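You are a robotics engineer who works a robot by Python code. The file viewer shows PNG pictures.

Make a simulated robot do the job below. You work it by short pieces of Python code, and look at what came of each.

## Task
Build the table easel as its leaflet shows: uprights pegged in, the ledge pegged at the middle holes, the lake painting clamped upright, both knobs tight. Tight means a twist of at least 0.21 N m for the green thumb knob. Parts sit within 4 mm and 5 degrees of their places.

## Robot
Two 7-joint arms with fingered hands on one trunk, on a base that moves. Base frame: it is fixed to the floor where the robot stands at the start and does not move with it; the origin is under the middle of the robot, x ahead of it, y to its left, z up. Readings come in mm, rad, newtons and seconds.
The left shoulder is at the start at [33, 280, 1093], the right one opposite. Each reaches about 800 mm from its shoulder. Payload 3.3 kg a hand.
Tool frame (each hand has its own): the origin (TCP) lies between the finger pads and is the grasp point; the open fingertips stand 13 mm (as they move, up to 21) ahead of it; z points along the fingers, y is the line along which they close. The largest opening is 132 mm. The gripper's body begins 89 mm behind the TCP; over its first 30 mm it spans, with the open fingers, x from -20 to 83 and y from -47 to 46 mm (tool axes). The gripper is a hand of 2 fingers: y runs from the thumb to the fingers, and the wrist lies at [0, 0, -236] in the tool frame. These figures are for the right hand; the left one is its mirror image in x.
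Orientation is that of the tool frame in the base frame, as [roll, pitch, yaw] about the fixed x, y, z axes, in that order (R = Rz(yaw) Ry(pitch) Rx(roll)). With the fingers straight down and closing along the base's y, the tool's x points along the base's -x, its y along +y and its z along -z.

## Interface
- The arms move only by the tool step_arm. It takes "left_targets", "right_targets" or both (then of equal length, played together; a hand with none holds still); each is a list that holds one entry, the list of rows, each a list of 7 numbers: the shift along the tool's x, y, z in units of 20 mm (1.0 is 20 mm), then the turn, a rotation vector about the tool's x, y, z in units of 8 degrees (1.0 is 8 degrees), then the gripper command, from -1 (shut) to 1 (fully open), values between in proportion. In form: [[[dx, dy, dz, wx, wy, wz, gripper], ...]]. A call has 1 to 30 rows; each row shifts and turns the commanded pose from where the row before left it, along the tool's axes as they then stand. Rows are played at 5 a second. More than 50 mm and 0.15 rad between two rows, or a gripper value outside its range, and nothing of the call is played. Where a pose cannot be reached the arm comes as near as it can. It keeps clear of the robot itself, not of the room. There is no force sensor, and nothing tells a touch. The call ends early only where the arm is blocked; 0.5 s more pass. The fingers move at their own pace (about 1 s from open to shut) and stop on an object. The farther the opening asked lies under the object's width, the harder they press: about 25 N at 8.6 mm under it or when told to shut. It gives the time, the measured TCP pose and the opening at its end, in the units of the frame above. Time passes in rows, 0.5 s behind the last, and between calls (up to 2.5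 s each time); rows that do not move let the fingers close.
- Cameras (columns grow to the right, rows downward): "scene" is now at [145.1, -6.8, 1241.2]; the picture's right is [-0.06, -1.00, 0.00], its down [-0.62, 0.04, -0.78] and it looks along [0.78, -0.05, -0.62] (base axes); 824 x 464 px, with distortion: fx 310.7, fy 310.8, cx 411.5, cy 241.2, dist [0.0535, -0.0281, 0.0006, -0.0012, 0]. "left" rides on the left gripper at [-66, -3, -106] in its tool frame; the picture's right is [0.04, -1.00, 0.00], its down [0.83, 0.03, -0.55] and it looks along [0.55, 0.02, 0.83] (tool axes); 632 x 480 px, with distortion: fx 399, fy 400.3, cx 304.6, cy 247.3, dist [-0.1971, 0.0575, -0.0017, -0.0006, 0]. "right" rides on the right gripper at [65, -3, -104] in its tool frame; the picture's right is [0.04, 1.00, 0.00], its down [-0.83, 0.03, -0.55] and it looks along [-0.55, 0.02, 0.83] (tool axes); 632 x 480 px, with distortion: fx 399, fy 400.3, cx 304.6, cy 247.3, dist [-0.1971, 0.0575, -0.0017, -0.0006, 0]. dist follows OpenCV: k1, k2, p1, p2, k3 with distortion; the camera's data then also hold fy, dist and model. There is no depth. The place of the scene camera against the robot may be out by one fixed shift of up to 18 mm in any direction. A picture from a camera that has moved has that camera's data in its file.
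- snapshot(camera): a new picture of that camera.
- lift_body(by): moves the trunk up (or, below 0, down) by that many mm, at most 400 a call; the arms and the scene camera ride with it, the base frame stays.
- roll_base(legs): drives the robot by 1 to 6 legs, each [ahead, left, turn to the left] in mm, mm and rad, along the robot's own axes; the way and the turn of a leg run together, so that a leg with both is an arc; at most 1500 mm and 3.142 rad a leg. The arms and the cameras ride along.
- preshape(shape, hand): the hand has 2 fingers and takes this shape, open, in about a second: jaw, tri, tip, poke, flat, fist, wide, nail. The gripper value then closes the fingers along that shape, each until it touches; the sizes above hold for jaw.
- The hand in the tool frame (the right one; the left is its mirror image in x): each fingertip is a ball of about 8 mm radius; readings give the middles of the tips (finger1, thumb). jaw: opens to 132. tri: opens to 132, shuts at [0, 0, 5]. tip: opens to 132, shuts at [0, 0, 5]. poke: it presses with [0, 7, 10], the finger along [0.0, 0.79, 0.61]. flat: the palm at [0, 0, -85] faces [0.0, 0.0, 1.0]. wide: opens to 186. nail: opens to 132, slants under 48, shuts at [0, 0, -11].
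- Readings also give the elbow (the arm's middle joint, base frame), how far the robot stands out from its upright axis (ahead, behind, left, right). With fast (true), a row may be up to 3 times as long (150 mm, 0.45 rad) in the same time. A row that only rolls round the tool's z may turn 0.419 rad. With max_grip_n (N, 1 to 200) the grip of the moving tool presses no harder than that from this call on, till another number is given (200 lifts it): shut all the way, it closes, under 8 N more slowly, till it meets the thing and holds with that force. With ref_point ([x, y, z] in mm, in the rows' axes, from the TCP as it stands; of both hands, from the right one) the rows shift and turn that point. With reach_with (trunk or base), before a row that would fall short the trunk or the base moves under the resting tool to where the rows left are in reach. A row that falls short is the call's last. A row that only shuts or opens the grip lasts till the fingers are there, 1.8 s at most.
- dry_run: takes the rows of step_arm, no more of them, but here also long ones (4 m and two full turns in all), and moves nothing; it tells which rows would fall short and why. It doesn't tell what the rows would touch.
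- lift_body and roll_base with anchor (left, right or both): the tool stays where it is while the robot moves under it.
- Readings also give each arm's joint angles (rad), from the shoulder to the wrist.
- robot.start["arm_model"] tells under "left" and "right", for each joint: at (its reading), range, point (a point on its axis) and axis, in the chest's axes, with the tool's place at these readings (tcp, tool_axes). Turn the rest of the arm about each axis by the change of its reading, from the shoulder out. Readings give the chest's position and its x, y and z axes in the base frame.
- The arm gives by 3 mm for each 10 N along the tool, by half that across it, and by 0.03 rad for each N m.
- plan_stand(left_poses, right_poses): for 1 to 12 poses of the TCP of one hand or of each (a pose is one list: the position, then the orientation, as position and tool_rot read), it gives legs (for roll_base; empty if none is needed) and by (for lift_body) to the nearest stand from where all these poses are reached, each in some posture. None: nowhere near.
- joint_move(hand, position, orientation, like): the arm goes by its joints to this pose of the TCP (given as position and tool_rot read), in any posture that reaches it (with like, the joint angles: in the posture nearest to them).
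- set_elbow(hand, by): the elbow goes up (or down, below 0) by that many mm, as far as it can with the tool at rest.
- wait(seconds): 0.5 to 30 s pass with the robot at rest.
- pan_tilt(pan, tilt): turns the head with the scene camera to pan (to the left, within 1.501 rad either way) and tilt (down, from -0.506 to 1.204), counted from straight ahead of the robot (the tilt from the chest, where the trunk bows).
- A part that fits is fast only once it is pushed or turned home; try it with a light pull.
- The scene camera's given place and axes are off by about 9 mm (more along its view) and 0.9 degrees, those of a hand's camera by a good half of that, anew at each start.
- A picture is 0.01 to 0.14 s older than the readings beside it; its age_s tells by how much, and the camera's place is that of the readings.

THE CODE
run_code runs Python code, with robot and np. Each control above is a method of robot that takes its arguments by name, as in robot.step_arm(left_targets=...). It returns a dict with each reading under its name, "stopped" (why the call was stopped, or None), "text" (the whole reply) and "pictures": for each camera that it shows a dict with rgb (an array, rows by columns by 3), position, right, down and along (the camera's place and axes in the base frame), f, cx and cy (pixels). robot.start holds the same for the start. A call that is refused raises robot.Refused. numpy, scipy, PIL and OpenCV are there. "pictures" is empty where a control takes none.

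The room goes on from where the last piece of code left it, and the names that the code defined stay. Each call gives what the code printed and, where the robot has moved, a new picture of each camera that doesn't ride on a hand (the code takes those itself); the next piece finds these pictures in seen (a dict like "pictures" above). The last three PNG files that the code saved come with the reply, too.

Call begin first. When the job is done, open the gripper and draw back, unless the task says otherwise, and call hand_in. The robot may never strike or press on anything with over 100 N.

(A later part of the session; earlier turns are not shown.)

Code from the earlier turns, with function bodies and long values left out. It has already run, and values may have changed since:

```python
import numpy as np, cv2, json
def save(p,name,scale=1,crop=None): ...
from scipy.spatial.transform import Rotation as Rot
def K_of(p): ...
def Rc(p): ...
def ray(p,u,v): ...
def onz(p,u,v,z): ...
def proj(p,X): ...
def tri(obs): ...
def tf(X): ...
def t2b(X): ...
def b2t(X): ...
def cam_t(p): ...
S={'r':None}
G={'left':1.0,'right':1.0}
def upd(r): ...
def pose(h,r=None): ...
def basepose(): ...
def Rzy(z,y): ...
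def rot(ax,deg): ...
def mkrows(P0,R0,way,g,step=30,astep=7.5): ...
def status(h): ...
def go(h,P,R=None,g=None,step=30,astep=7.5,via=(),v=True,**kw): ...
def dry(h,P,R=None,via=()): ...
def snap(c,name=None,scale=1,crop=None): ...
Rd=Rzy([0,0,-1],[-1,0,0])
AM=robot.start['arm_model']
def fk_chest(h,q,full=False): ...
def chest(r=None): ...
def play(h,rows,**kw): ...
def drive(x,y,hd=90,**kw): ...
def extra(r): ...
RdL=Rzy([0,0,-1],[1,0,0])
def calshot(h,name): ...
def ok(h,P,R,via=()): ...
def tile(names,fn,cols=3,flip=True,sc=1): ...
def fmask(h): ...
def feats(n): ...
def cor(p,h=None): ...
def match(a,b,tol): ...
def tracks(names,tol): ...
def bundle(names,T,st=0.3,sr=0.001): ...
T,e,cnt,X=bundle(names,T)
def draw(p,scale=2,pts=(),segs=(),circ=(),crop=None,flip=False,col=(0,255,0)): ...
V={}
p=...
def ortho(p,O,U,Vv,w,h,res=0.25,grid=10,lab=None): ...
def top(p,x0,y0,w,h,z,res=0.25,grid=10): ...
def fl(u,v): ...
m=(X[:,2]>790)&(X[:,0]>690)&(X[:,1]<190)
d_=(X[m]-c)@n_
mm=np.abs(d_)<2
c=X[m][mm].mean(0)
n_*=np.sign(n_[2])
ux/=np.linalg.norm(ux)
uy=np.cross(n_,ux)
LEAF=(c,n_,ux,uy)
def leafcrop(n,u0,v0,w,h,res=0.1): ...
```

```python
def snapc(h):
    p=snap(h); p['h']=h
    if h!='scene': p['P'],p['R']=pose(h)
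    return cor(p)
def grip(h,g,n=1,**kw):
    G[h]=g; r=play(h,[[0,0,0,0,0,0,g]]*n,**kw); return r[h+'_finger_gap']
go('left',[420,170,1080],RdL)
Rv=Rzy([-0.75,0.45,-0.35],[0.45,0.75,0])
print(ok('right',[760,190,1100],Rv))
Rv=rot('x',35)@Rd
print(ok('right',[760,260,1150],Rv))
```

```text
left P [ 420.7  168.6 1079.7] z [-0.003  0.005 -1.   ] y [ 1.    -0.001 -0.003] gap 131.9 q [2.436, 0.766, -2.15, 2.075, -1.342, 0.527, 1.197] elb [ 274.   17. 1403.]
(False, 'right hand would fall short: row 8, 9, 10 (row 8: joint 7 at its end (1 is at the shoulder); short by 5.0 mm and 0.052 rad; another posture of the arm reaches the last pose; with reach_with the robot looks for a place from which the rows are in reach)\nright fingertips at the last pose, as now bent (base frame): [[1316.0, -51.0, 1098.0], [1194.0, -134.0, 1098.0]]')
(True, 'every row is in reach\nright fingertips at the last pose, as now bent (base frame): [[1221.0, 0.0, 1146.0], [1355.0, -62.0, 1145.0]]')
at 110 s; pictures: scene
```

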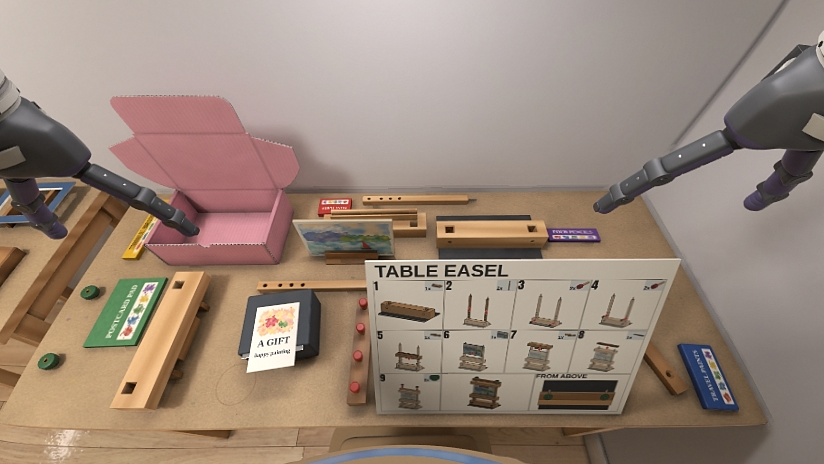

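```python
Rr=rot('z',90)@Rd; Rl2=rot('y',-50)@rot('z',-90)@RdL
print(ok('right',[850,170,1130],Rr), ok('left',[725,170,1160],Rl2))
go('right',[850,170,1130],Rr); go('left',[725,170,1160],Rl2)
ims=[]
def handview():
    p=snapc('left'); P,R=pose('right')
    return ortho(p,P-70*R[:,1]+20*R[:,2],R[:,1],-R[:,2],140,150,0.33,10,lab=(-70,-20))
for g in (0,-0.4,-0.72,-1):
    print(g,grip('right',g),S['r']['right_fingertips']); ims.append(handview())
upd(robot.preshape(shape='nail',hand='right'))
for g in (0,-0.4,-0.72,-1):
    print(g,grip('right',g),S['r']['right_fingertips']); ims.append(handview())
upd(robot.preshape(shape='tip',hand='right'))
for g in (0,-0.4,-0.72,-1):
    print(g,grip('right',g),S['r']['right_fingertips']); ims.append(handview())
upd(robot.preshape(shape='jaw',hand='right')); G['right']=1
save(np.vstack([np.hstack(ims[i:i+4]) for i in (0,4,8)]),'a.png')
```

```text
(True, 'every row is in reach\nright fingertips at the last pose, as now bent (base frame): [[1300.0, -220.0, 1125.0], [1362.0, -85.0, 1124.0]]') (True, 'every row is in reach\nleft fingertips at the last pose, as now bent (base frame): [[1192.0, -168.0, 1156.0], [1254.0, -33.0, 1156.0]]')
right P [ 847.6  168.5 1128.3] z [-0.001 -0.004 -1.   ] y [-0.004 -1.     0.004] gap 131.9 q [2.515, 0.136, -2.058, 1.822, -0.991, 0.808, 0.131] elb [1033.   39. 1468.]
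left P [ 724.2  169.  1158.8] z [ 0.77  -0.003 -0.638] y [-0.004 -1.    -0.   ] gap 131.9 q [2.133, 0.654, -1.84, 2.084, -0.468, 0.382, 0.22] elb [ 305.   71. 1363.]
0 64.2 [[0.4, 40.0, 4.9], [0.0, -40.6, 4.6]]
-0.4 38.9 [[-0.8, 26.3, 5.2], [0.1, -27.5, 4.9]]
-0.72 17.0 [[-0.3, 15.2, 5.3], [0.8, -17.1, 5.9]]
-1 0.0 [[-0.1, 5.9, 5.0], [0.2, -4.1, 3.4]]
0 66.1 [[0.1, 38.6, 0.9], [0.3, -40.1, 1.0]]
-0.4 38.0 [[-0.2, 27.0, -10.9], [0.0, -27.6, -10.8]]
-0.72 17.4 [[0.4, 15.6, -10.6], [0.5, -18.0, -12.3]]
-1 0.0 [[-0.6, 5.5, -10.5], [-0.3, -7.4, -12.0]]
0 65.2 [[0.2, 39.7, 5.2], [0.7, -42.8, 5.2]]
-0.4 38.8 [[0.3, 26.8, 4.0], [0.2, -28.0, 4.5]]
-0.72 17.8 [[-0.1, 14.6, 4.2], [0.6, -15.3, 4.5]]
-1 0.0 [[-0.7, 6.4, 5.4], [-1.0, -5.0, 3.7]]
at 137 s; pictures: scene, a.png
```

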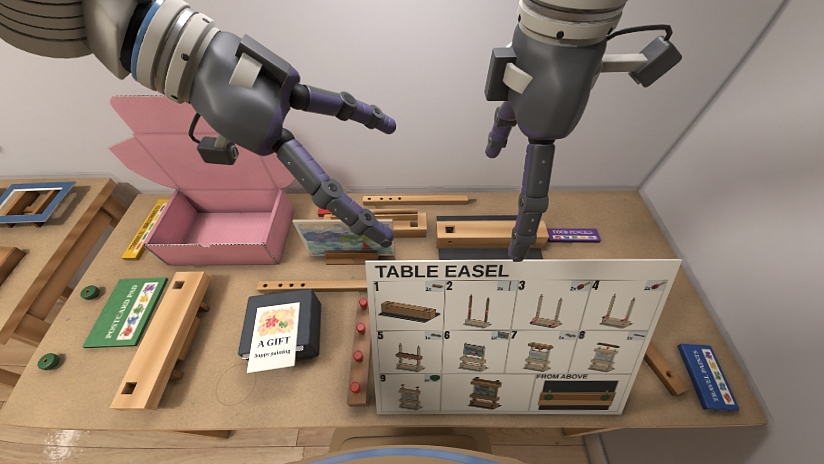

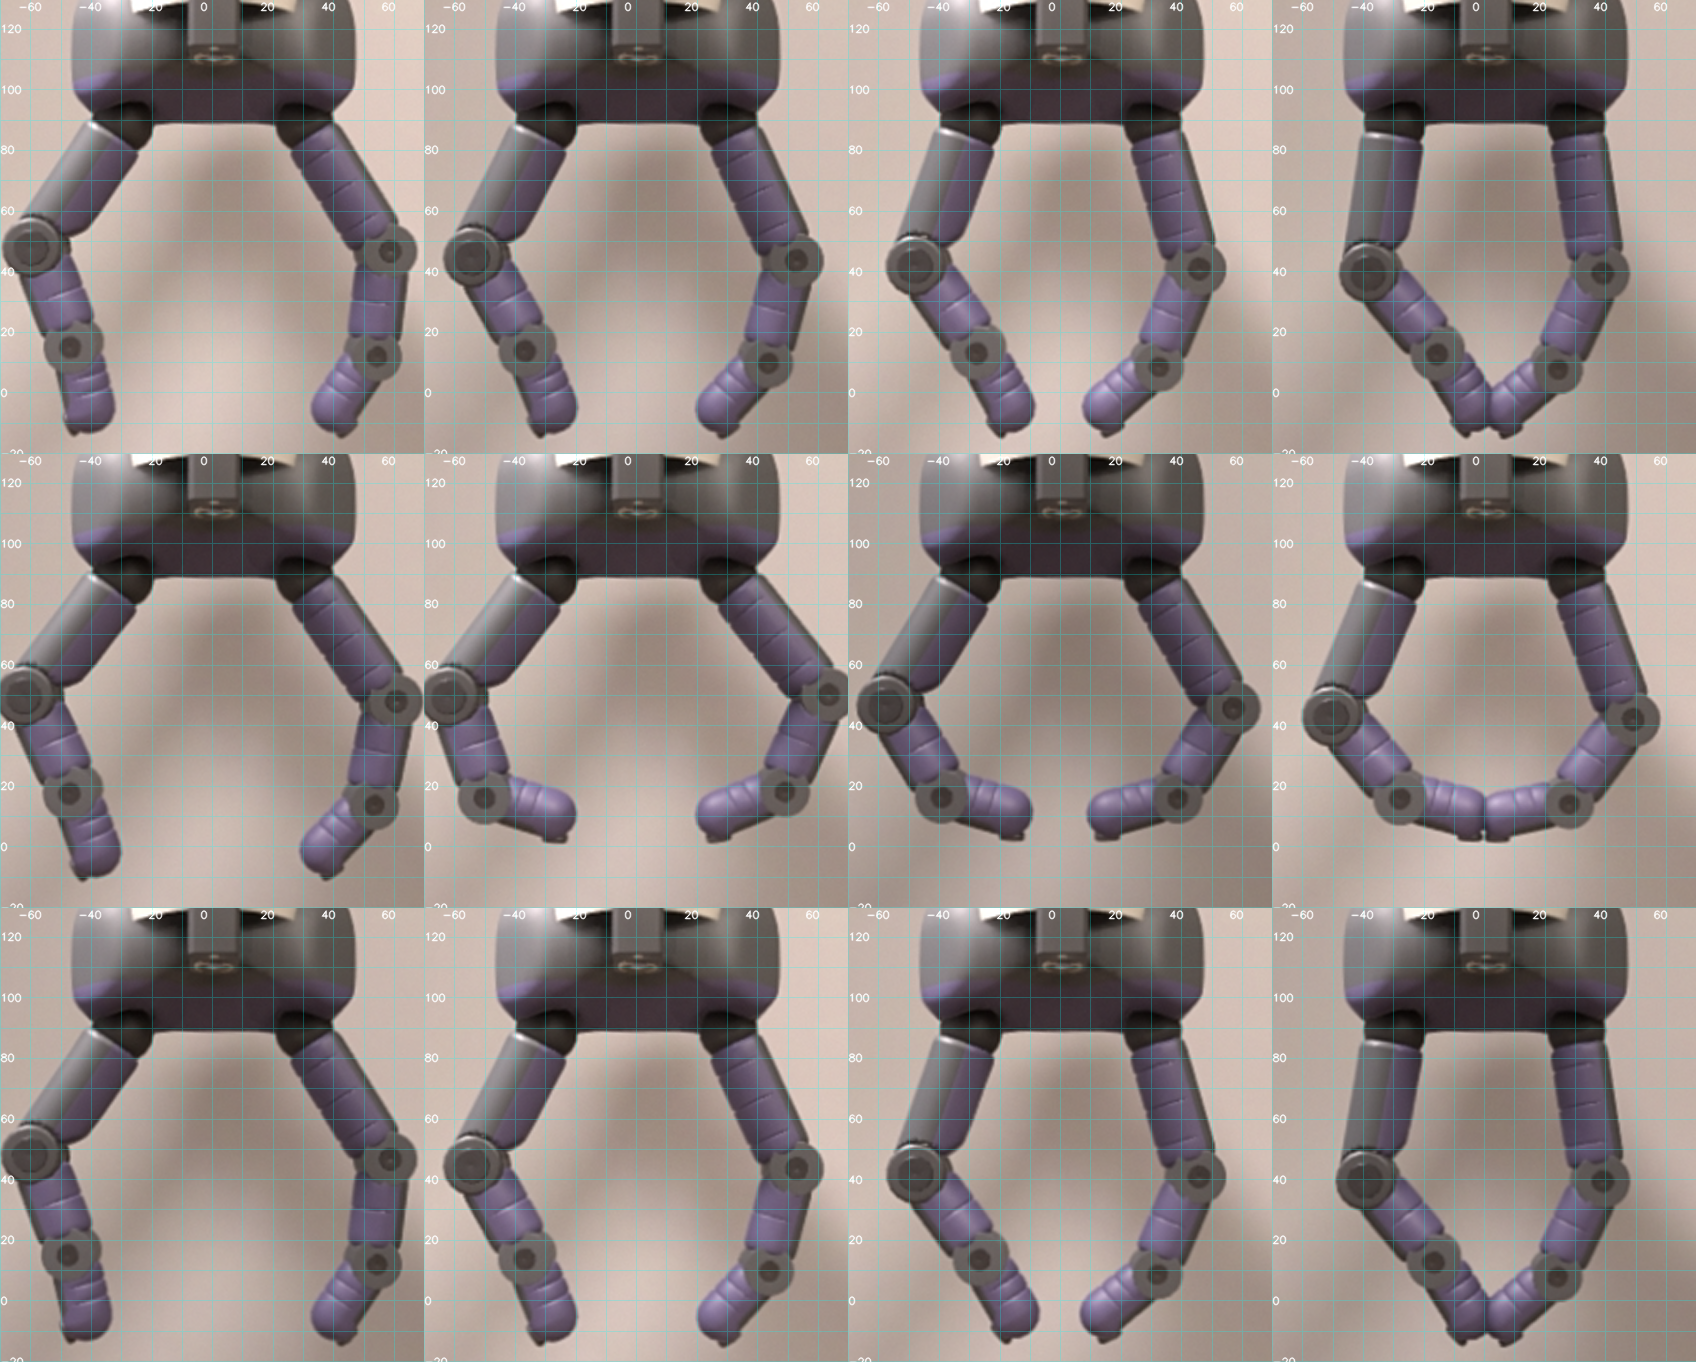

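```python
ps=snapc('scene'); P,R=pose('right')
a=ortho(ps,P-100*R[:,0]+20*R[:,2],R[:,0],-R[:,2],240,260,0.33,10,lab=(-100,-20))
save(a,'a.png')
def T3(*o): 
    X,r=tri([(V[n],*fl(u,v)) for n,u,v in o]); return X.round(1),r
off={'cl0':(0,0),'cl1':(632,0),'cl2':(1264,0),'cl3':(0,480),'cl4':(632,480),'cl5':(1264,480),'cl6':(0,960),'cl7':(632,960),'cl10':(1264,960),'cl11':(0,1440)}
off.update({f'cr{i}':(632*(i%3),480*(i//3)) for i in range(9)})
def TT(name,*o): print(name,*T3(*[(n,u-off[n][0],v-off[n][1]) for n,u,v in o]))
TT('gift BL',('cl0',317,378),('cl1',1061,270),('cl3',358,698),('cl4',770,860))
TT('gift BR',('cl0',448,355),('cl1',1186,253),('cl3',478,758),('cl4',906,785))
TT('card TL',('cl0',347,403),('cl1',1097,295),('cl3',361,729),('cl4',812,875),('cl7',995,1187))
TT('card BL',('cl1',1140,446),('cl3',288,850),('cl7',1117,1314))
TT('card BR',('cl1',1229,421),('cl3',381,903),('cl7',1131,1227))
TT('paint TL',('cl5',1490,766),('cl4',789,647),('cl10',1582,1184),('cr4',775,831))
TT('paint TR',('cl5',1749,783),('cl4',991,594),('cl10',1860,1307),('cr4',970,825))
TT('paint BL',('cl5',1496,837),('cl4',813,738),('cl10',1575,1277),('cr4',831,872))
TT('paint BR',('cl5',1688,845),('cl4',971,688),('cl10',1772,1374),('cr4',984,872))
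TT('gusset L tip',('cr3',171,871),('cr5',1387,859))
TT('foot L',('cr3',109,855),('cr5',1383,793))
TT('gusset R tip',('cr3',387,888),('cr6',531,1396))
TT('foot R',('cr3',460,881),('cr6',545,1325))
TT('leaf TL',('cr8',1527,1173),('cl4',1219,574))
TT('corner',('cr0',597,263),('cr2',1668,219),('cr6',383,1107))
TT('knob1',('cl1',659,403),('cl2',1466,331),('cl6',179,1090),('cl11',239,1661))
TT('knob2',('cl1',693,264),('cl2',1540,227),('cl6',285,1059),('cl11',364,1656))
TT('clamp h1',('cl1',879,249),('cl2',1726,275),('cl6',346,1160),('cl11',386,1829))
TT('clamp h2',('cl6',144,1227),('cl11',129,1831))
TT('cap h1',('cr3',493,837),('cr6',521,1273),('cr2',1653,468))
```

```text
gift BL [441.8 211.  806.4] [2.4, 2.7, 1.0, 0.1]
gift BR [558.  219.7 811.6] [1.0, 1.3, 1.0, 1.6]
card TL [469.1 170.7 871.1] [8.2, 23.7, 14.2, 5.2, 27.7]
card BL [478.5  70.7 814.9] [0.6, 0.2, 0.6]
card BR [554.1  79.8 814.1] [0.9, 1.0, 0.3]
paint TL [514.1 346.5 869.6] [0.6, 0.4, 0.4, 0.2]
paint TR [722.7 347.7 862.9] [2.6, 2.0, 4.2, 3.1]
paint BL [515.7 340.5 748.2] [0.8, 1.4, 1.8, 1.1]
paint BR [713.5 338.5 739. ] [0.4, 6.1, 5.5, 1.3]
gusset L tip [779.  195.3 753.1] [0.0, 0.0]
foot L [685.9 205.4 730.7] [0.3, 0.3]
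gusset R tip [1024.7  191.7  744.3] [0.1, 0.1]
foot R [1114.7  199.4  726.9] [0.7, 0.7]
leaf TL [ 703.7  157.3 1017.5] [0.5, 0.5]
corner [1388.9  554.3  716.3] [3.5, 1.9, 2.7]
knob1 [ 66.9 113.3 751.7] [0.7, 0.5, 0.7, 0.6]
knob2 [ 69.3 256.3 753.8] [0.6, 0.6, 0.4, 0.4]
clamp h1 [284.5 246.3 795.7] [0.6, 1.9, 0.6, 0.9]
clamp h2 [282.2  56.6 794.6] [0.3, 0.3]
cap h1 [1151.4  249.1  752.2] [1.4, 1.7, 1.8]
at 137 s; pictures: a.png
```

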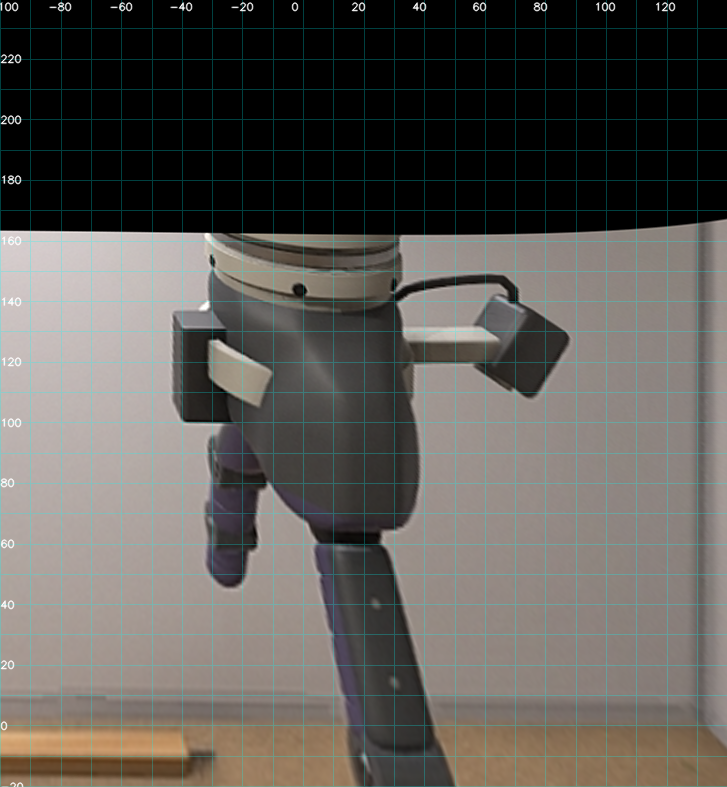

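```python
c,n_,ux,uy=LEAF
a=ortho(V['sc2'],c-230*ux-190*uy,ux,uy,490,380,0.5,10,lab=(-230,-190))
save(a,'a.png')
save(np.vstack([top(V['cr3'],600,100,620,470,739,0.5),]),'b.png')
save(np.vstack([top(V[n],480,320,250,45,869,0.2) for n in ('cl5','cr4','cr5','cl10')]),'c.png')
```

```text
at 137 s; pictures: a.png, b.png, c.png
```

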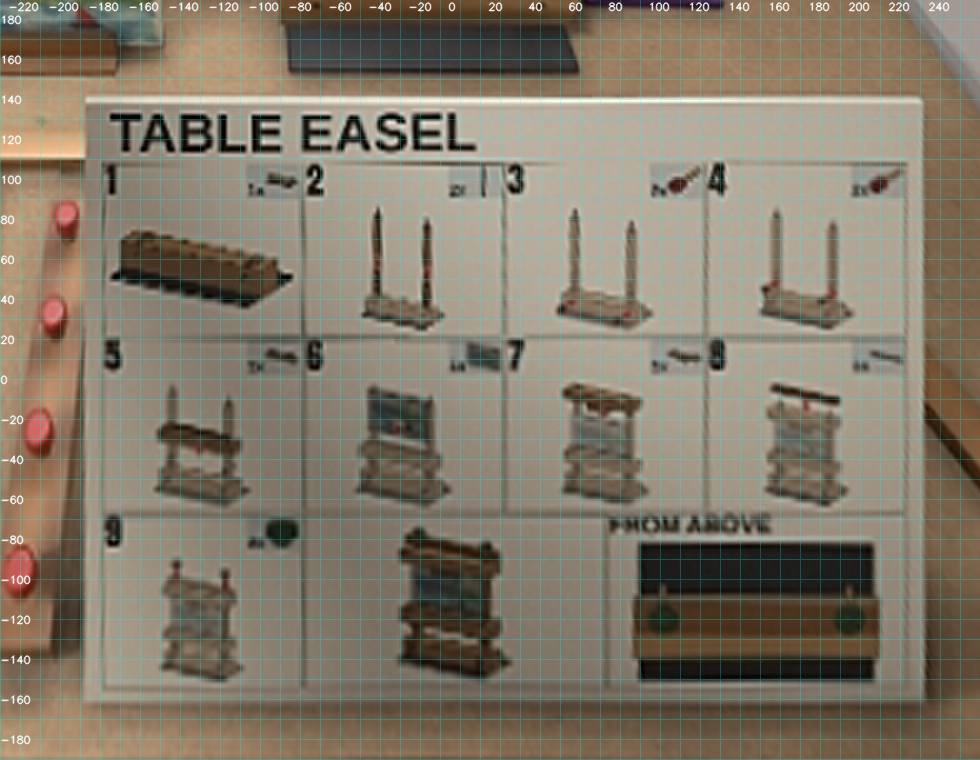

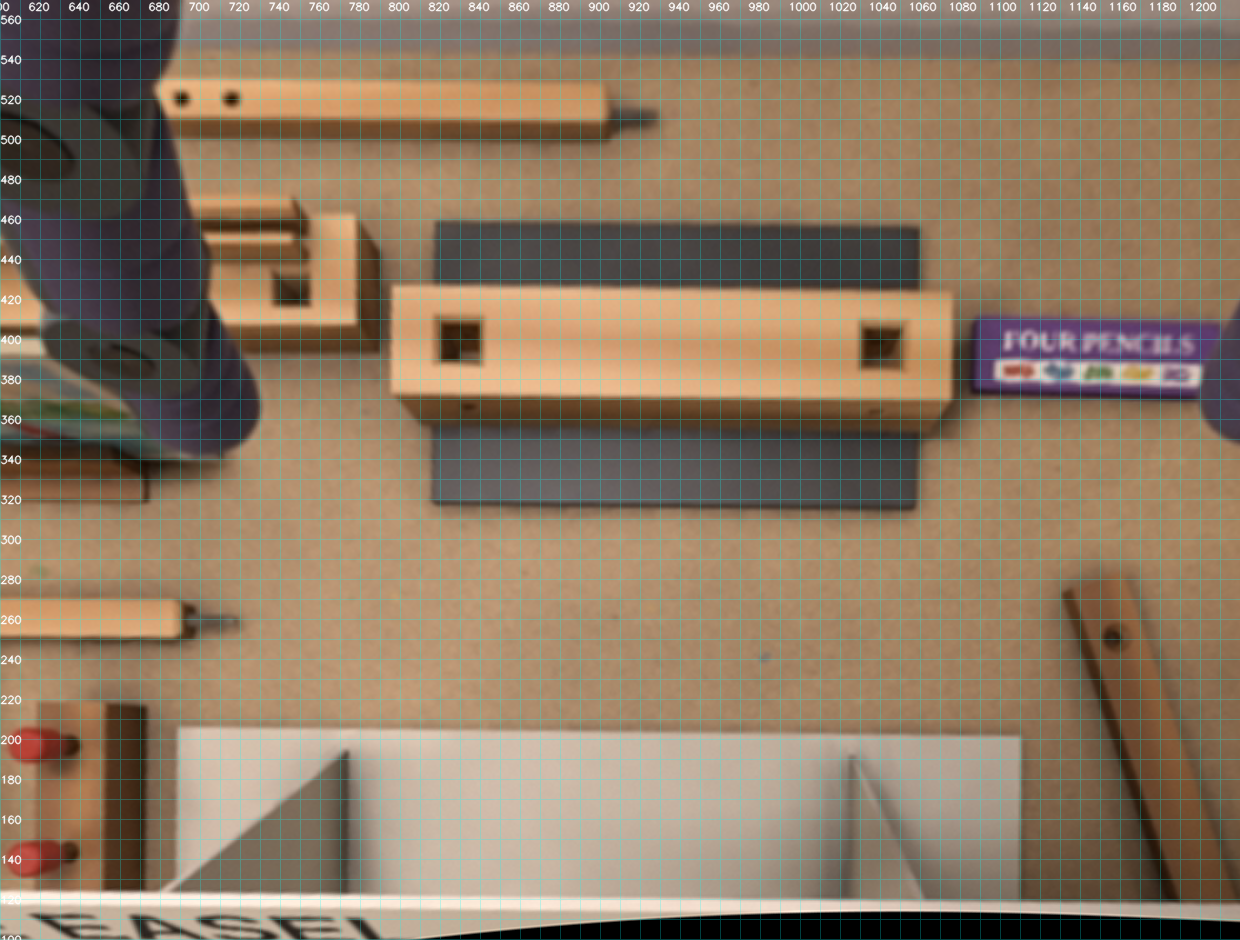

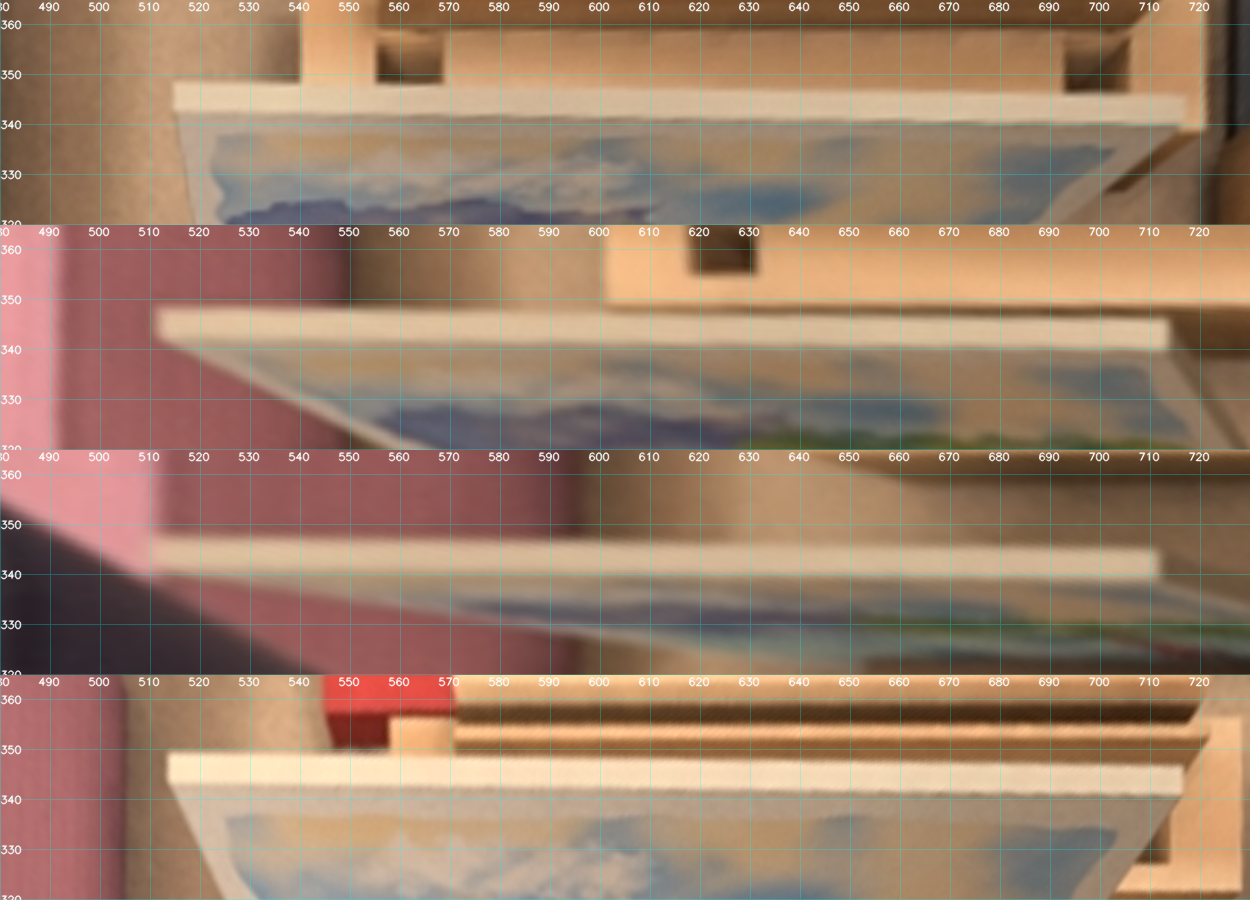

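```python
ZT=739.
def box(x0,x1,y0,y1,z0,z1,yaw=0): return (np.array([(x0+x1)/2,(y0+y1)/2,(z0+z1)/2.]),rot('z',yaw),np.array([x1-x0,y1-y0,z1-z0])/2.)
c,n_,ux,uy=LEAF
OB={'table':box(0,1368,-5,541,712,ZT),'wall':box(-2000,2000,548,700,0,2500),'wallR':box(1378,1500,-2000,700,0,2500),
 'leaf':(c+22*ux-10*uy-2*n_,np.array([ux,uy,n_]).T,np.array([211,152,3.])),
 'gusL':(np.array([774,120,840.]),rot('x',13),np.array([3,50,115.])),'gusR':(np.array([1025,118,840.]),rot('x',13),np.array([3,50,115.])),
 'gift':box(447,571,72,222,ZT,818,5),'pink':box(165,450,325,520,ZT,830),'lid':box(120,495,495,548,800,1030),
 'paint':box(514,716,340,349,ZT,873),'pstand':box(555,676,318,372,ZT,768),'holder':box(638,674,20,220,ZT,775),
 'base':box(812,1063,353,403,ZT,788),'foot':box(817,1059,315,457,ZT,743),'ledge':box(539,790,394,446,ZT,790),
 'clampbar':box(266,322,26,277,ZT,796),'pencils':box(1086,1210,370,410,ZT,750),'tubes':box(530,612,455,520,ZT,757),
 'table2':box(-1200,-20,170,548,700,760)}
for i,y in enumerate((197,147,97,47)): OB[f'peg{i+1}']=box(648,663,y-7.5,y+7.5,775,801)
def handsph(h,gap):
    s=1 if h=='right' else -1; o=gap/2+8; L=[]
    k2=np.interp(gap,[0,17,39,64,132],[39,48,54,60,70]); kz=np.interp(gap,[0,64,132],[-40,-47,-52])
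    for sg,k1,z1 in ((1,np.interp(gap,[0,17,39,64,132],[25,34,45,55,80]),-9),(-1,np.interp(gap,[0,17,39,64,132],[17,28,37,47,76]),-14)):
        ch=np.array([[0,sg*o,5,8.3],[0,sg*k1,z1,10.5],[0,sg*k2,kz,12],[0,sg*30,-88,11.5]])
        for a,b in zip(ch[:-1],ch[1:]): L+=list(np.linspace(a,b,4)[:-1])
    for y in (-26,0,26): L+=[[0,y,-110,23],[0,y*.6,-132,28]]
    L+=[[-33*s,0,z,11] for z in (-108,-120,-130)]+[[45*s,0,-126,10],[55*s,0,-145,6]]+[[71*s,y,-124,18] for y in (-10,10)]
    L+=[[0,0,-160,35],[0,0,-185,40],[0,0,-210,46]]
    return np.array(L,float)
def dists(C,r,skip=()):
    out={}
    for k,(c,R,hs) in OB.items():
        if k in skip: continue
        q=np.abs((C-c)@R)-hs; d=np.linalg.norm(np.maximum(q,0),axis=1)+np.minimum(q.max(1),0)-r
        i=d.argmin(); out[k]=(d[i],i)
    return out
def worst(d,n=3): return [(k,round(float(v[0]),1),int(v[1])) for k,v in sorted(d.items(),key=lambda kv:kv[1][0])[:n]]
def hclear(h,P,R,gap,skip=(),n=3):
    s=handsph(h,gap); return worst(dists(s[:,:3]@R.T+P,s[:,3],skip),n)
def armsph(h,q,ch):
    c,Rch=ch; P,Rt,pts,axs=fk_chest(h,q,True); pts=pts@Rch.T+c
    chain=[(pts[1],68),(pts[2],62),(pts[3],60),(pts[4],52),(pts[5],50)]; L=[]
    for (a,ra),(b,rb) in zip(chain[:-1],chain[1:]):
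        n=max(2,int(np.linalg.norm(b-a)/35)); L+=list(np.linspace([*a,ra],[*b,rb],n+1)[:-1])
    L.append([*pts[5],50]); return np.array(L)
def aclear(h,q,ch,skip=(),n=2):
    s=armsph(h,q,ch); return worst(dists(s[:,:3],s[:,3],skip),n)
def chest_at(x,y,hd,z):
    t=np.interp(z,[900,1093,1222,1322,1480],[0.13,0.0676,0.0227,0.008,0]); R=rot('z',hd)
    return np.array([x,y,z])+R@[240*t,0,0], R@rot('y',np.degrees(t))
LIM=np.array(AM['right']['range'])
def ik(h,P,R,ch,q0,it=60,qref=None):
    c,Rch=ch; Pc=Rch.T@(np.array(P,float)-c); Rc_=Rch.T@R; q=np.array(q0,float)
    for k in range(it):
        p,Rt,pts,axs=fk_chest(h,q,True); e=np.r_[Pc-p,200*cv2.Rodrigues(Rc_@Rt.T)[0].ravel()]
        if np.linalg.norm(e)<0.05: break
        J=np.vstack([np.cross(axs,p-pts).T,200*axs.T]); w=np.ones(7)
        for _ in range(2):
            Jw=J*w; dq=w*(Jw.T@np.linalg.solve(Jw@Jw.T+25*np.eye(6),e))
            w[((q>=LIM[:,1]-1e-6)&(dq>0))|((q<=LIM[:,0]+1e-6)&(dq<0))]=0
        m=np.abs(dq).max(); dq*=min(1,0.4/max(m,1e-9)); q=np.clip(q+dq,LIM[:,0],LIM[:,1])
    return q,np.linalg.norm(e)
def margin(q): return min((q-LIM[:,0]).min(),(LIM[:,1]-q).min(),q[3]-0.3)
def family(h,P,R,ch,q0,n=14,ds=0.15):
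    q,e=ik(h,P,R,ch,q0)
    if e>1: return []
    out=[q]
    for sg in (1,-1):
        qq=q.copy(); prev=None
        for k in range(n):
            p,Rt,pts,axs=fk_chest(h,qq,True); J=np.vstack([np.cross(axs,p-pts).T,200*axs.T]); v=np.linalg.svd(J)[2][-1]
            v=v*sg*np.sign(v[2]) if prev is None else v*np.sign(v@prev); prev=v
            q2=qq+ds*v
            if margin(q2)<-0.02: break
            qq,e=ik(h,P,R,ch,np.clip(q2,LIM[:,0],LIM[:,1]),it=10)
            if e>1: break
            out=out+[qq] if sg==1 else [qq]+out
    return out
print(chest(), chest_at(*basepose()[0],basepose()[1],chest()[0][2]))
go('left',[480,170,1130],RdL); go('right',[1000,150,1130],rot('x',10)@Rd)
ps=snapc('scene'); circ=[]
upd(robot.pan_tilt(pan=-0.8,tilt=0.2)); ps=snapc('scene')
P,R=pose('right'); s=handsph('right',132); circ=[(P+R@a[:3],a[3]) for a in s[18:]]+[(a[:3],a[3]) for a in armsph('right',S['r']['right_joint angles'],chest())[6:]]
save(draw(ps,1.5,circ=circ),'a.png'); upd(robot.pan_tilt(pan=0,tilt=0.95))
```

```text
(array([ 738.199, -161.45 , 1241.4  ]), array([[ 0.001, -1.   , -0.001],
       [ 1.   ,  0.001,  0.018],
       [-0.018, -0.001,  1.   ]])) (array([ 742.845, -165.778, 1241.4  ]), array([[ 0.001, -1.   ,  0.   ],
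       [ 1.   ,  0.001,  0.02 ],
       [-0.02 ,  0.   ,  1.   ]]))
left P [ 481.7  172.2 1132.6] z [-0.002 -0.004 -1.   ] y [ 1.    -0.004 -0.002] gap 131.9 q [2.552, 0.548, -2.128, 1.976, -1.274, 0.733, 1.304] elb [ 326.   16. 1448.]
right P [ 998.   152.  1133.2] z [-0.005  0.174 -0.985] y [-1.    -0.007  0.004] gap 131.1 q [2.648, 0.677, -2.054, 2.274, -1.215, 0.578, 1.529] elb [1182.  -18. 1447.]
at 147 s; pictures: scene, a.png
```

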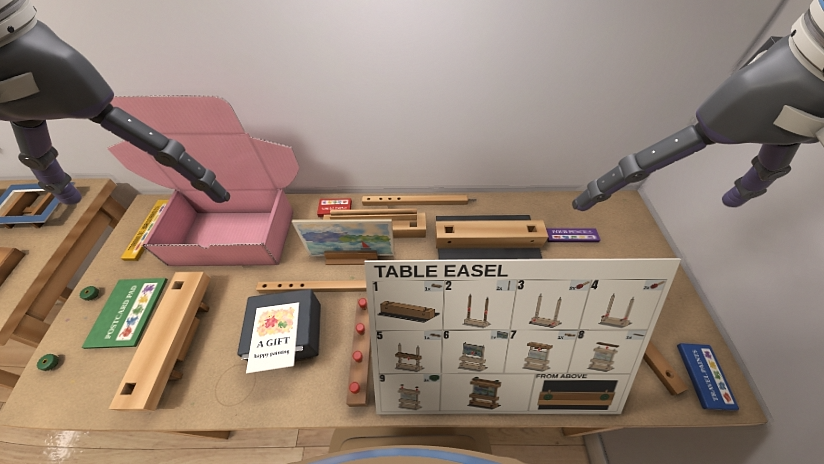

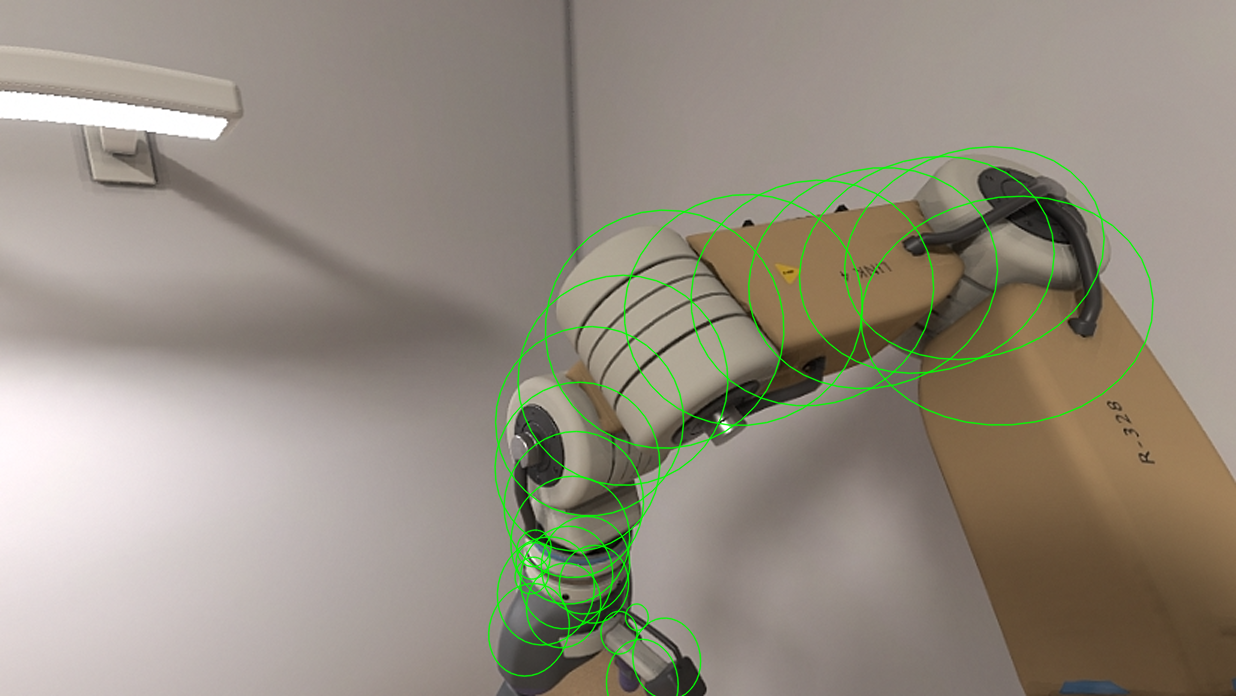

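```python
pl=ps
def ony(p,u,v,y):
    o,d=ray(p,u,v); return o+d*(y-o[1])/d[1]
print(ony(pl,92/1.5,183/1.5,548),ony(pl,157/1.5,183/1.5,548))
for y in (400,430,460,490): print(y,ony(pl,232/1.5,138/1.5,y))
upd(robot.pan_tilt(pan=0,tilt=0.1)); pl2=snapc('scene'); save(pl2,'a.png',1.5)
upd(robot.pan_tilt(pan=0,tilt=0.95))
```

```text
[ 839.916  548.    1519.943] [ 881.915  548.    1523.484]
400 [ 917.889  400.    1542.064]
430 [ 922.939  430.    1547.967]
460 [ 927.988  460.    1553.869]
490 [ 933.037  490.    1559.772]
at 150 s; pictures: scene, a.png
```

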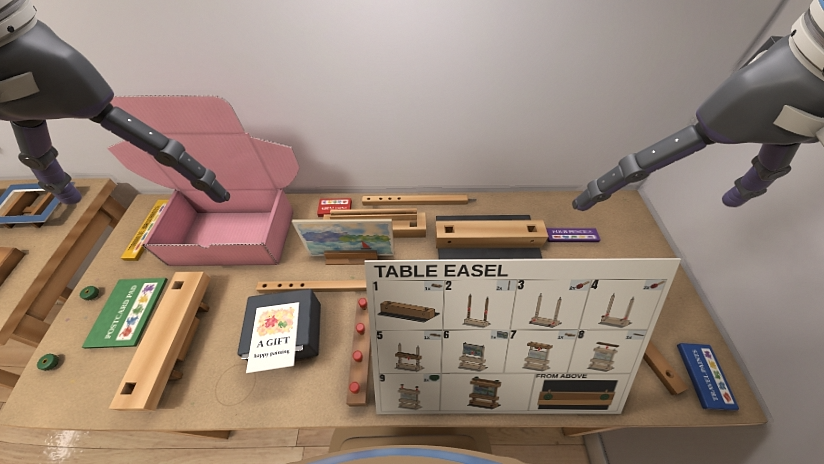

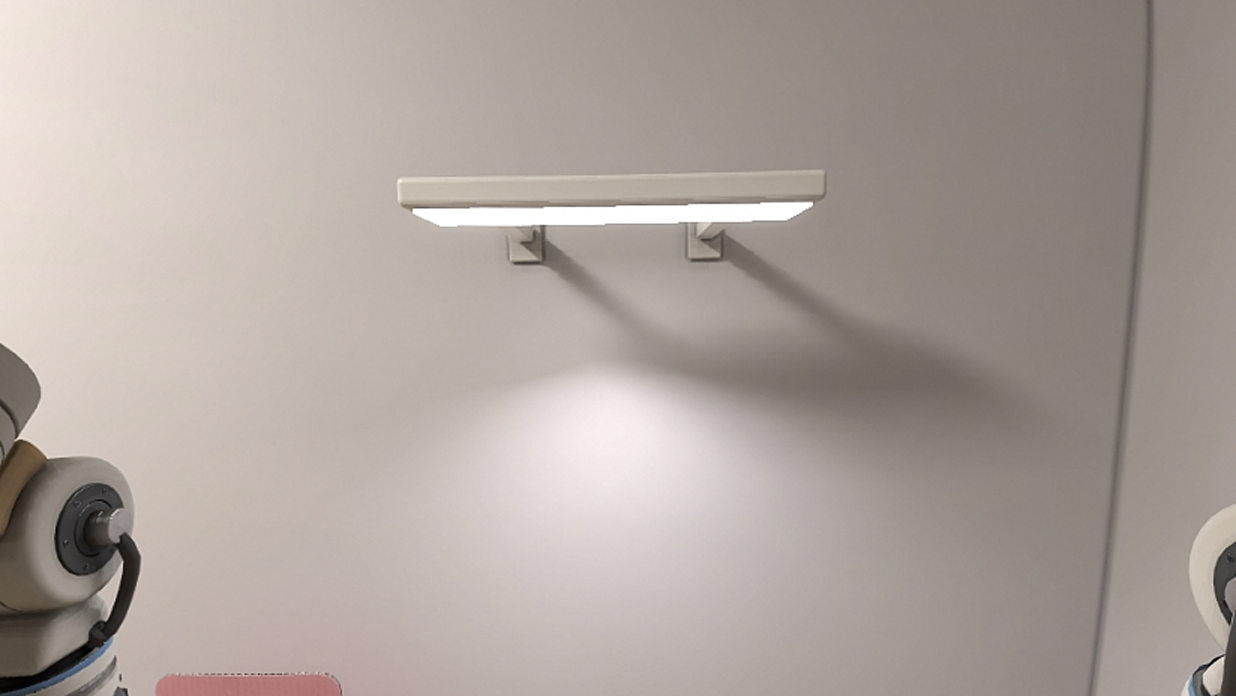

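```python
OB['lamp']=box(540,960,300,548,1510,1600)
def err(h,P,R):
    P0,R0=pose(h); return np.array(P)-P0, Rot.from_matrix(R@R0.T).as_rotvec()
P0,R0=pose('left')
for i in range(4):
    grip('left',1); e1,e2=err('left',P0,R0); print('zero',-e1,-e2*1000,chest()[0])
for d in ([1,0,0],[1,0,0],[-1,0,0],[-1,0,0],[0,1,0],[0,1,0],[0,-1,0],[0,-1,0],[0,0,1],[0,0,1],[0,0,-1],[0,0,-1],[0,0,-10],[0,0,10]):
    play('left',[[*(R0.T@d/20).tolist(),0,0,0,1]]); e1,e2=err('left',P0,R0); print(d,-e1,-e2*1000,chest()[0])
```

```text
zero [-0. -0. -0.] [-0. -0. -0.] [ 738.605 -162.805 1242.7  ]
zero [-0. -0. -0.] [-0. -0. -0.] [ 738.605 -162.805 1242.7  ]
zero [-0. -0. -0.] [-0. -0. -0.] [ 738.605 -162.805 1242.7  ]
zero [-0. -0. -0.] [-0. -0. -0.] [ 738.605 -162.805 1242.7  ]
[1, 0, 0] [-0. -0. -0.] [-0. -0. -0.] [ 738.605 -162.805 1242.7  ]
[1, 0, 0] [ 1.677 -0.768  0.5  ] [-0. -0. -0.] [ 738.647 -162.896 1242.7  ]
[-1, 0, 0] [ 1.794  1.6   -1.   ] [-0. -0. -0.] [ 738.605 -162.805 1242.7  ]
[-1, 0, 0] [ 0.272  0.126 -0.9  ] [-0.008 -1.     2.002] [ 738.605 -162.805 1242.7  ]
[0, 1, 0] [ 0.537  1.46  -0.7  ] [-0.008 -1.     2.002] [ 738.605 -162.805 1242.7  ]
[0, 1, 0] [ 0.669  2.843 -0.8  ] [-0.008 -1.     2.002] [ 738.605 -162.805 1242.7  ]
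[0, -1, 0] [ 0.837  2.48  -0.8  ] [2.007 0.985 2.999] [ 738.605 -162.805 1242.7  ]
[0, -1, 0] [0.384 0.838 0.3  ] [4.007 0.97  3.   ] [ 738.514 -162.847 1242.7  ]
[0, 0, 1] [-0.084  0.182 -0.5  ] [0.008 1.    1.998] [ 738.605 -162.805 1242.7  ]
[0, 0, 1] [ 0.014 -0.985  0.6  ] [0.008 1.    1.998] [ 738.605 -162.805 1242.7  ]
[0, 0, -1] [-0.601  0.824  0.1  ] [0.008 1.    1.998] [ 738.605 -162.805 1242.7  ]
[0, 0, -1] [-0.692  0.782  0.1  ] [0.008 1.    1.998] [ 738.605 -162.805 1242.7  ]
[0, 0, -10] [ 0.23   0.217 -9.5  ] [ 1.    -0.007  4.   ] [ 738.472 -162.756 1242.7  ]
[0, 0, 10] [ 0.866  0.51  -2.   ] [2.008 0.984 1.999] [ 738.647 -162.896 1242.8  ]
at 158 s; pictures: scene
```

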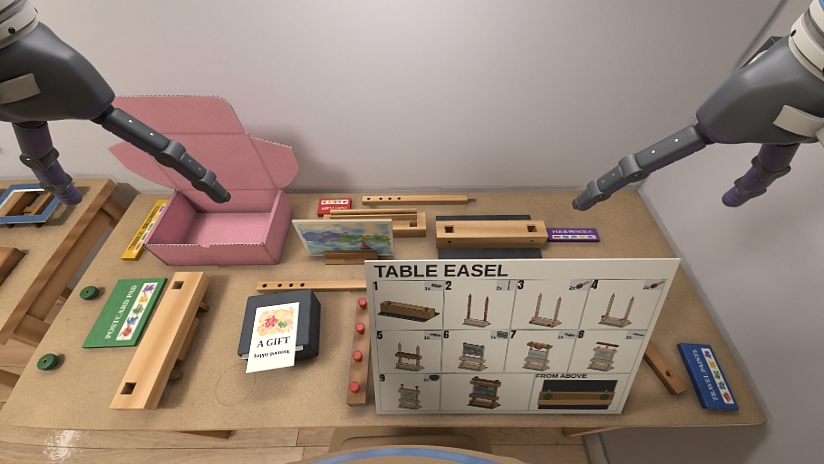

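```python
EST={}
def reset(h=None):
    for k in ([h] if h else ['left','right']): P,R=pose(k); EST[k]=[P,R,0.4]
reset()
def simpath(h,way,gap=None,skip=(),ch=None,q=None,P0=None,R0=None,held=None):
    ch=ch or chest(); q=np.array(S['r'][h+'_joint angles']) if q is None else q
    if P0 is None: P0,R0=EST[h][:2]
    gap=max(S['r'][h+'_finger_gap'],(G[h]+1)*66) if gap is None else gap
    hs=handsph(h,gap)
    if held is not None: hs=np.vstack([hs,held])
    wh={};wa={};me=0;mm=9
    for P1,R1 in way:
        P1=np.array(P1,float);R1=R0 if R1 is None else R1; rv=Rot.from_matrix(R0.T@R1).as_rotvec()
        n=max(1,int(np.ceil(max(np.linalg.norm(P1-P0)/15,np.linalg.norm(rv)/0.09))))
        for i in range(1,n+1):
            P=P0+(P1-P0)*i/n;R=R0@Rot.from_rotvec(rv*i/n).as_matrix()
            q,e=ik(h,P,R,ch,q,it=15); me=max(me,e); mm=min(mm,margin(q))
            for w,d in ((wh,dists(hs[:,:3]@R.T+P,hs[:,3],skip)),(wa,(lambda s:dists(s[:,:3],s[:,3],skip))(armsph(h,q,ch)))):
                for k,v in d.items():
                    if k not in w or v[0]<w[k][0]: w[k]=v
        P0,R0=P1,R1
    return dict(hand=worst(wh,3),arm=worst(wa,2),err=round(me,1),margin=round(mm,2),q=q)
HELD={'left':None,'right':None}
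def mv(h,P=None,R=None,g=None,step=25,astep=6,via=(),skip=(),minh=3,mina=8,v=True,filt=True,chk=True,**kw):
    if g is not None: G[h]=g
    P0,R0,var=EST[h]; P=P0 if P is None else np.array(P,float)
    way=list(via)+[(P,R)]
    if R is None:
        R=R0
        for _,r_ in via: R=R if r_ is None else r_
    if chk:
        s=simpath(h,way,skip=skip,held=HELD[h])
        if s['hand'][0][1]<minh or s['arm'][0][1]<mina: raise Exception('clearance '+str(s))
    rows=mkrows(P0,R0,way,G[h],step,astep); r=play(h,rows,**kw)
    Pm,Rm=pose(h); dev=Pm-P; dr=Rot.from_matrix(Rm@R.T).as_rotvec()
    if r['bad'] or r['stopped']:
        reset(h); status(h); raise Exception('move fell short')
    if filt:
        A=np.array(rows); var+=(0.012*20*np.linalg.norm(A[:,:3],axis=1).sum())**2+(0.04*8*np.linalg.norm(A[:,3:6],axis=1).sum())**2+0.01
        K=var/(var+0.36); EST[h]=[P+K*dev,Rot.from_rotvec(K*dr).as_matrix()@R,var*(1-K)]
    else: EST[h]=[P,R,var]
    if v:
        q=S['r'][h+'_joint angles']
        print(h,'at',Pm.round(1),'dev',dev.round(1),(dr*1000).round(0),'gap',r[h+'_finger_gap'],'q',np.round(q,2),'arm',aclear(h,q,chest(),skip,1))
    return dev
def fine(h,P,R,n=2,**kw):
    mv(h,P,R,v=False,**kw)
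    kw={k:v for k,v in kw.items() if k in('skip','minh','mina')}
    for i in range(n): mv(h,P,R,v=(i==n-1),**kw)
def rel(h,d,**kw): return mv(h,EST[h][0]+np.array(d,float),None,**kw)
def gp(gap): return float(np.clip((gap+1.5)/66.5-1,-1,1))
def stand_ok(x,y,hd,z):
    R=rot('z',hd)[:2,:2]
    def sd(p,hs,r): 
        q=np.abs((np.array(p)-[x,y])@R)-(hs-r); return np.linalg.norm(np.maximum(q,0))+min(q.max(),0)-r
    a=np.radians(hd); ext=lambda hs,r:(hs-r)*(abs(np.cos(a))+abs(np.sin(a)))+r
    if y+ext(130,25)>-25: return False
    if min(sd([75,45],250,70),sd([1290,45],250,70))<70: return False
    if x+ext(250,70)>1330: return False
    c,Rch=chest_at(x,y,hd,z); C=np.array([[0,yy,zz] for yy in(-130,0,130) for zz in(-130,0)]+[[15,280,0],[15,-280,0]])@Rch.T+c
    return worst(dists(C,np.array([115]*6+[80]*2)),1)[0][1]>15
def search(h,poses,xs,hds,zs,ys=None,skip=(),q0=None,top=8):
    q0=np.array(S['r'][h+'_joint angles']) if q0 is None else q0; out=[]
    for x in xs:
      for hd in hds:
        a=np.radians(hd); ymax=-30-(105*(abs(np.cos(a))+abs(np.sin(a)))+25)
        for dy in (ys or [0]):
          for z in zs:
            y=ymax-dy
            if not stand_ok(x,y,hd,z): continue
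            ch=chest_at(x,y,hd,z); mm=9;cl=999;q=q0; qs=[]
            for P,R in poses:
                q,e=ik(h,P,R,ch,q0)
                if e>1: mm=-1;break
                mm=min(mm,margin(q)); cl=min(cl,aclear(h,q,ch,skip,1)[0][1]); qs.append(q.round(2))
            if mm>=0: out.append((round(min(mm*200,cl),1),(x,round(y),hd,z),round(mm,2),cl,qs))
    out.sort(key=lambda o:-o[0])
    for o in out[:top]: print(o[:4],o[4][0],o[4][-1])
    return out
for t in (0,10,20,30):
    Rp=rot('y',-t)@rot('z',-90)@RdL; P=np.array([680,258.6,750.5])-5*Rp[:,2]; print(t,hclear('left',P,Rp,34,n=5))
Rp=rot('y',-10)@rot('z',-90)@RdL; Ri=rot('x',20)@RdL
o=search('left',[([679,258.6,755],Rp),([679,258.6,1060],Rp),([842,379,1060],Ri),([842,379,1015],Ri)],range(650,1000,70),[60,75,90],[1100,1180,1260,1340],q0=np.array([2.1,.5,-2.1,1.6,-1.0,.4,0.7]))
```

```text
0 [('holder', -4.9, 4), ('table', 3.2, 0), ('peg1', 5.1, 6), ('pstand', 11.1, 13), ('paint', 16.8, 15)]
10 [('holder', -9.3, 4), ('peg1', -3.3, 6), ('table', 3.2, 0), ('pstand', 10.6, 13), ('paint', 16.8, 15)]
20 [('holder', -11.5, 4), ('peg1', -10.5, 6), ('table', 3.2, 0), ('pstand', 9.9, 13), ('paint', 16.8, 15)]
30 [('holder', -13.4, 4), ('peg1', -10.5, 6), ('table', 3.2, 0), ('gift', 5.9, 30), ('pstand', 9.0, 14)]
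(np.float64(36.0), (720, -198, 60, 1260), np.float64(0.18), 53.3) [ 1.47  0.55 -2.38  1.56 -0.53 -0.09 -0.05] [ 1.88 -0.05 -2.16  0.9  -1.23  0.25  1.49]
(np.float64(32.3), (720, -198, 60, 1340), np.float64(0.16), 53.3) [ 1.22  0.41 -2.4   1.22 -0.38 -0.   -0.11] [ 1.68 -0.07 -2.19  0.81 -1.13  0.15  1.49]
(np.float64(29.8), (860, -184, 75, 1180), np.float64(0.15), 53.3) [ 1.75  0.67 -2.42  1.74 -0.64  0.05 -0.29] [ 2.12  0.06 -2.07  1.19 -1.26  0.3   1.38]
(np.float64(29.7), (790, -184, 75, 1260), np.float64(0.15), 53.3) [ 1.47  0.37 -2.4   1.41 -0.52  0.06 -0.21] [ 1.86 -0.23 -2.17  0.79 -1.17  0.32  1.34]
(np.float64(29.0), (790, -198, 60, 1340), np.float64(0.14), 53.3) [ 1.22  0.61 -2.42  1.34 -0.32 -0.05 -0.24] [ 1.76  0.22 -2.14  1.28 -1.12 -0.03  1.6 ]
(np.float64(28.4), (790, -198, 60, 1260), np.float64(0.14), 53.3) [ 1.48  0.76 -2.42  1.68 -0.48 -0.13 -0.2 ] [ 1.95  0.24 -2.11  1.34 -1.23  0.1   1.61]
(np.float64(25.1), (860, -184, 75, 1260), np.float64(0.13), 53.4) [ 1.49  0.57 -2.44  1.49 -0.49  0.05 -0.35] [ 1.93  0.07 -2.09  1.22 -1.16  0.15  1.42]
(np.float64(25.0), (790, -184, 75, 1340), np.float64(0.13), 50.3) [ 1.21  0.24 -2.44  1.02 -0.4   0.16 -0.28] [ 1.66 -0.26 -2.22  0.68 -1.08  0.22  1.32]
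at 158 s; pictures: none, as the robot has not moved
```

```python
def stand(x,y,hd,z=None):
    if z is not None and z>chest()[0][2]+5: upd(robot.lift_body(by=float(z-chest()[0][2])))
    b,h=basepose(); a=np.radians(h); d=np.array([x,y])-b
    legs=[]
    mvleg=lambda a:[float(d@[np.cos(a),np.sin(a)]),float(d@[-np.sin(a),np.cos(a)]),0.]
    dt=float(np.radians(hd-h))
    if d[1]<0: legs=[mvleg(a)]+([[0.,0.,dt]] if abs(dt)>0.01 else [])
    else: legs=([[0.,0.,dt]] if abs(dt)>0.01 else [])+[mvleg(a+dt*(abs(dt)>0.01))]
    r=upd(robot.roll_base(legs=legs)); extra(r)
    if z is not None and z<chest()[0][2]-5: extra(upd(robot.lift_body(by=float(z-chest()[0][2]))))
    reset(); print('base',basepose(),'chest',chest()[0]); print('L',pose('left')[0],'R',pose('right')[0])
stand(780,-200,62,1260)
Rp=rot('y',10)@rot('z',-90)@RdL
for x in (684,687): 
    P=np.array([x,258.6,750.5])-5*Rp[:,2]; print(hclear('left',P,Rp,30,n=5))
PA=np.array([686,258.6,750.5])-5*Rp[:,2]
mv('left',PA+[0,0,330],Rp)
mv('left',PA+[0,0,70],Rp,g=gp(32))
p=snapc('left')
def boxsegs(c,R,hs):
    s=[]
    for ax in range(3):
        o=[i for i in range(3) if i!=ax]
        for a in (-1,1):
            for b in (-1,1):
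                e=np.zeros((2,3)); e[:,ax]=[-hs[ax],hs[ax]]; e[:,o[0]]=a*hs[o[0]]; e[:,o[1]]=b*hs[o[1]]; s.append(e@R.T+c)
    return s
save(draw(p,2,segs=boxsegs(np.array([560,259.6,748]),rot('z',-0.5),np.array([138,9,9]))),'a.png')
```

```text
base (array([ 779.828, -200.048]), np.float64(61.641186226911934)) chest [ 781.998 -193.538 1256.2  ]
L [ 711.737  222.675 1149.4  ] R [1157.218  -39.329 1149.3  ]
[('holder', 1.9, 3), ('table', 3.2, 0), ('pstand', 15.2, 13), ('peg1', 16.3, 4), ('paint', 17.9, 15)]
[('table', 3.2, 0), ('holder', 4.9, 3), ('pstand', 16.8, 13), ('paint', 17.9, 15), ('peg1', 19.1, 4)]
left at [ 685.7  259.8 1085.4] dev [-1.2  1.2 -0. ] [-1. -1. -2.] gap 131.9 q [ 2.41  0.43 -2.33  1.88 -1.23  0.64  0.13] arm [('lamp', 77.6, 7)]
Traceback (most recent call last):
  File "code32", line 19, in <module>
    mv('left',PA+[0,0,70],Rp,g=gp(32))
    ~~^^^^^^^^^^^^^^^^^^^^^^^^^^^^^^^^
  File "code31", line 34, in mv
    if s['hand'][0][1]<minh or s['arm'][0][1]<mina: raise Exception('clearance '+str(s))
                                                    ^^^^^^^^^^^^^^^^^^^^^^^^^^^^^^^^^^^^
Exception: clearance {'hand': [('paint', -5.2, 12), ('leaf', -0.1, 3), ('peg1', 22.2, 0)], 'arm': [('leaf', 54.4, 14), ('lamp', 75.3, 7)], 'err': np.float64(0.0), 'margin': np.float64(0.1), 'q': array([ 1.722,  0.336, -2.47 ,  1.65 , -0.884,  0.107,  0.192])}
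at 164 s; pictures: scene
```

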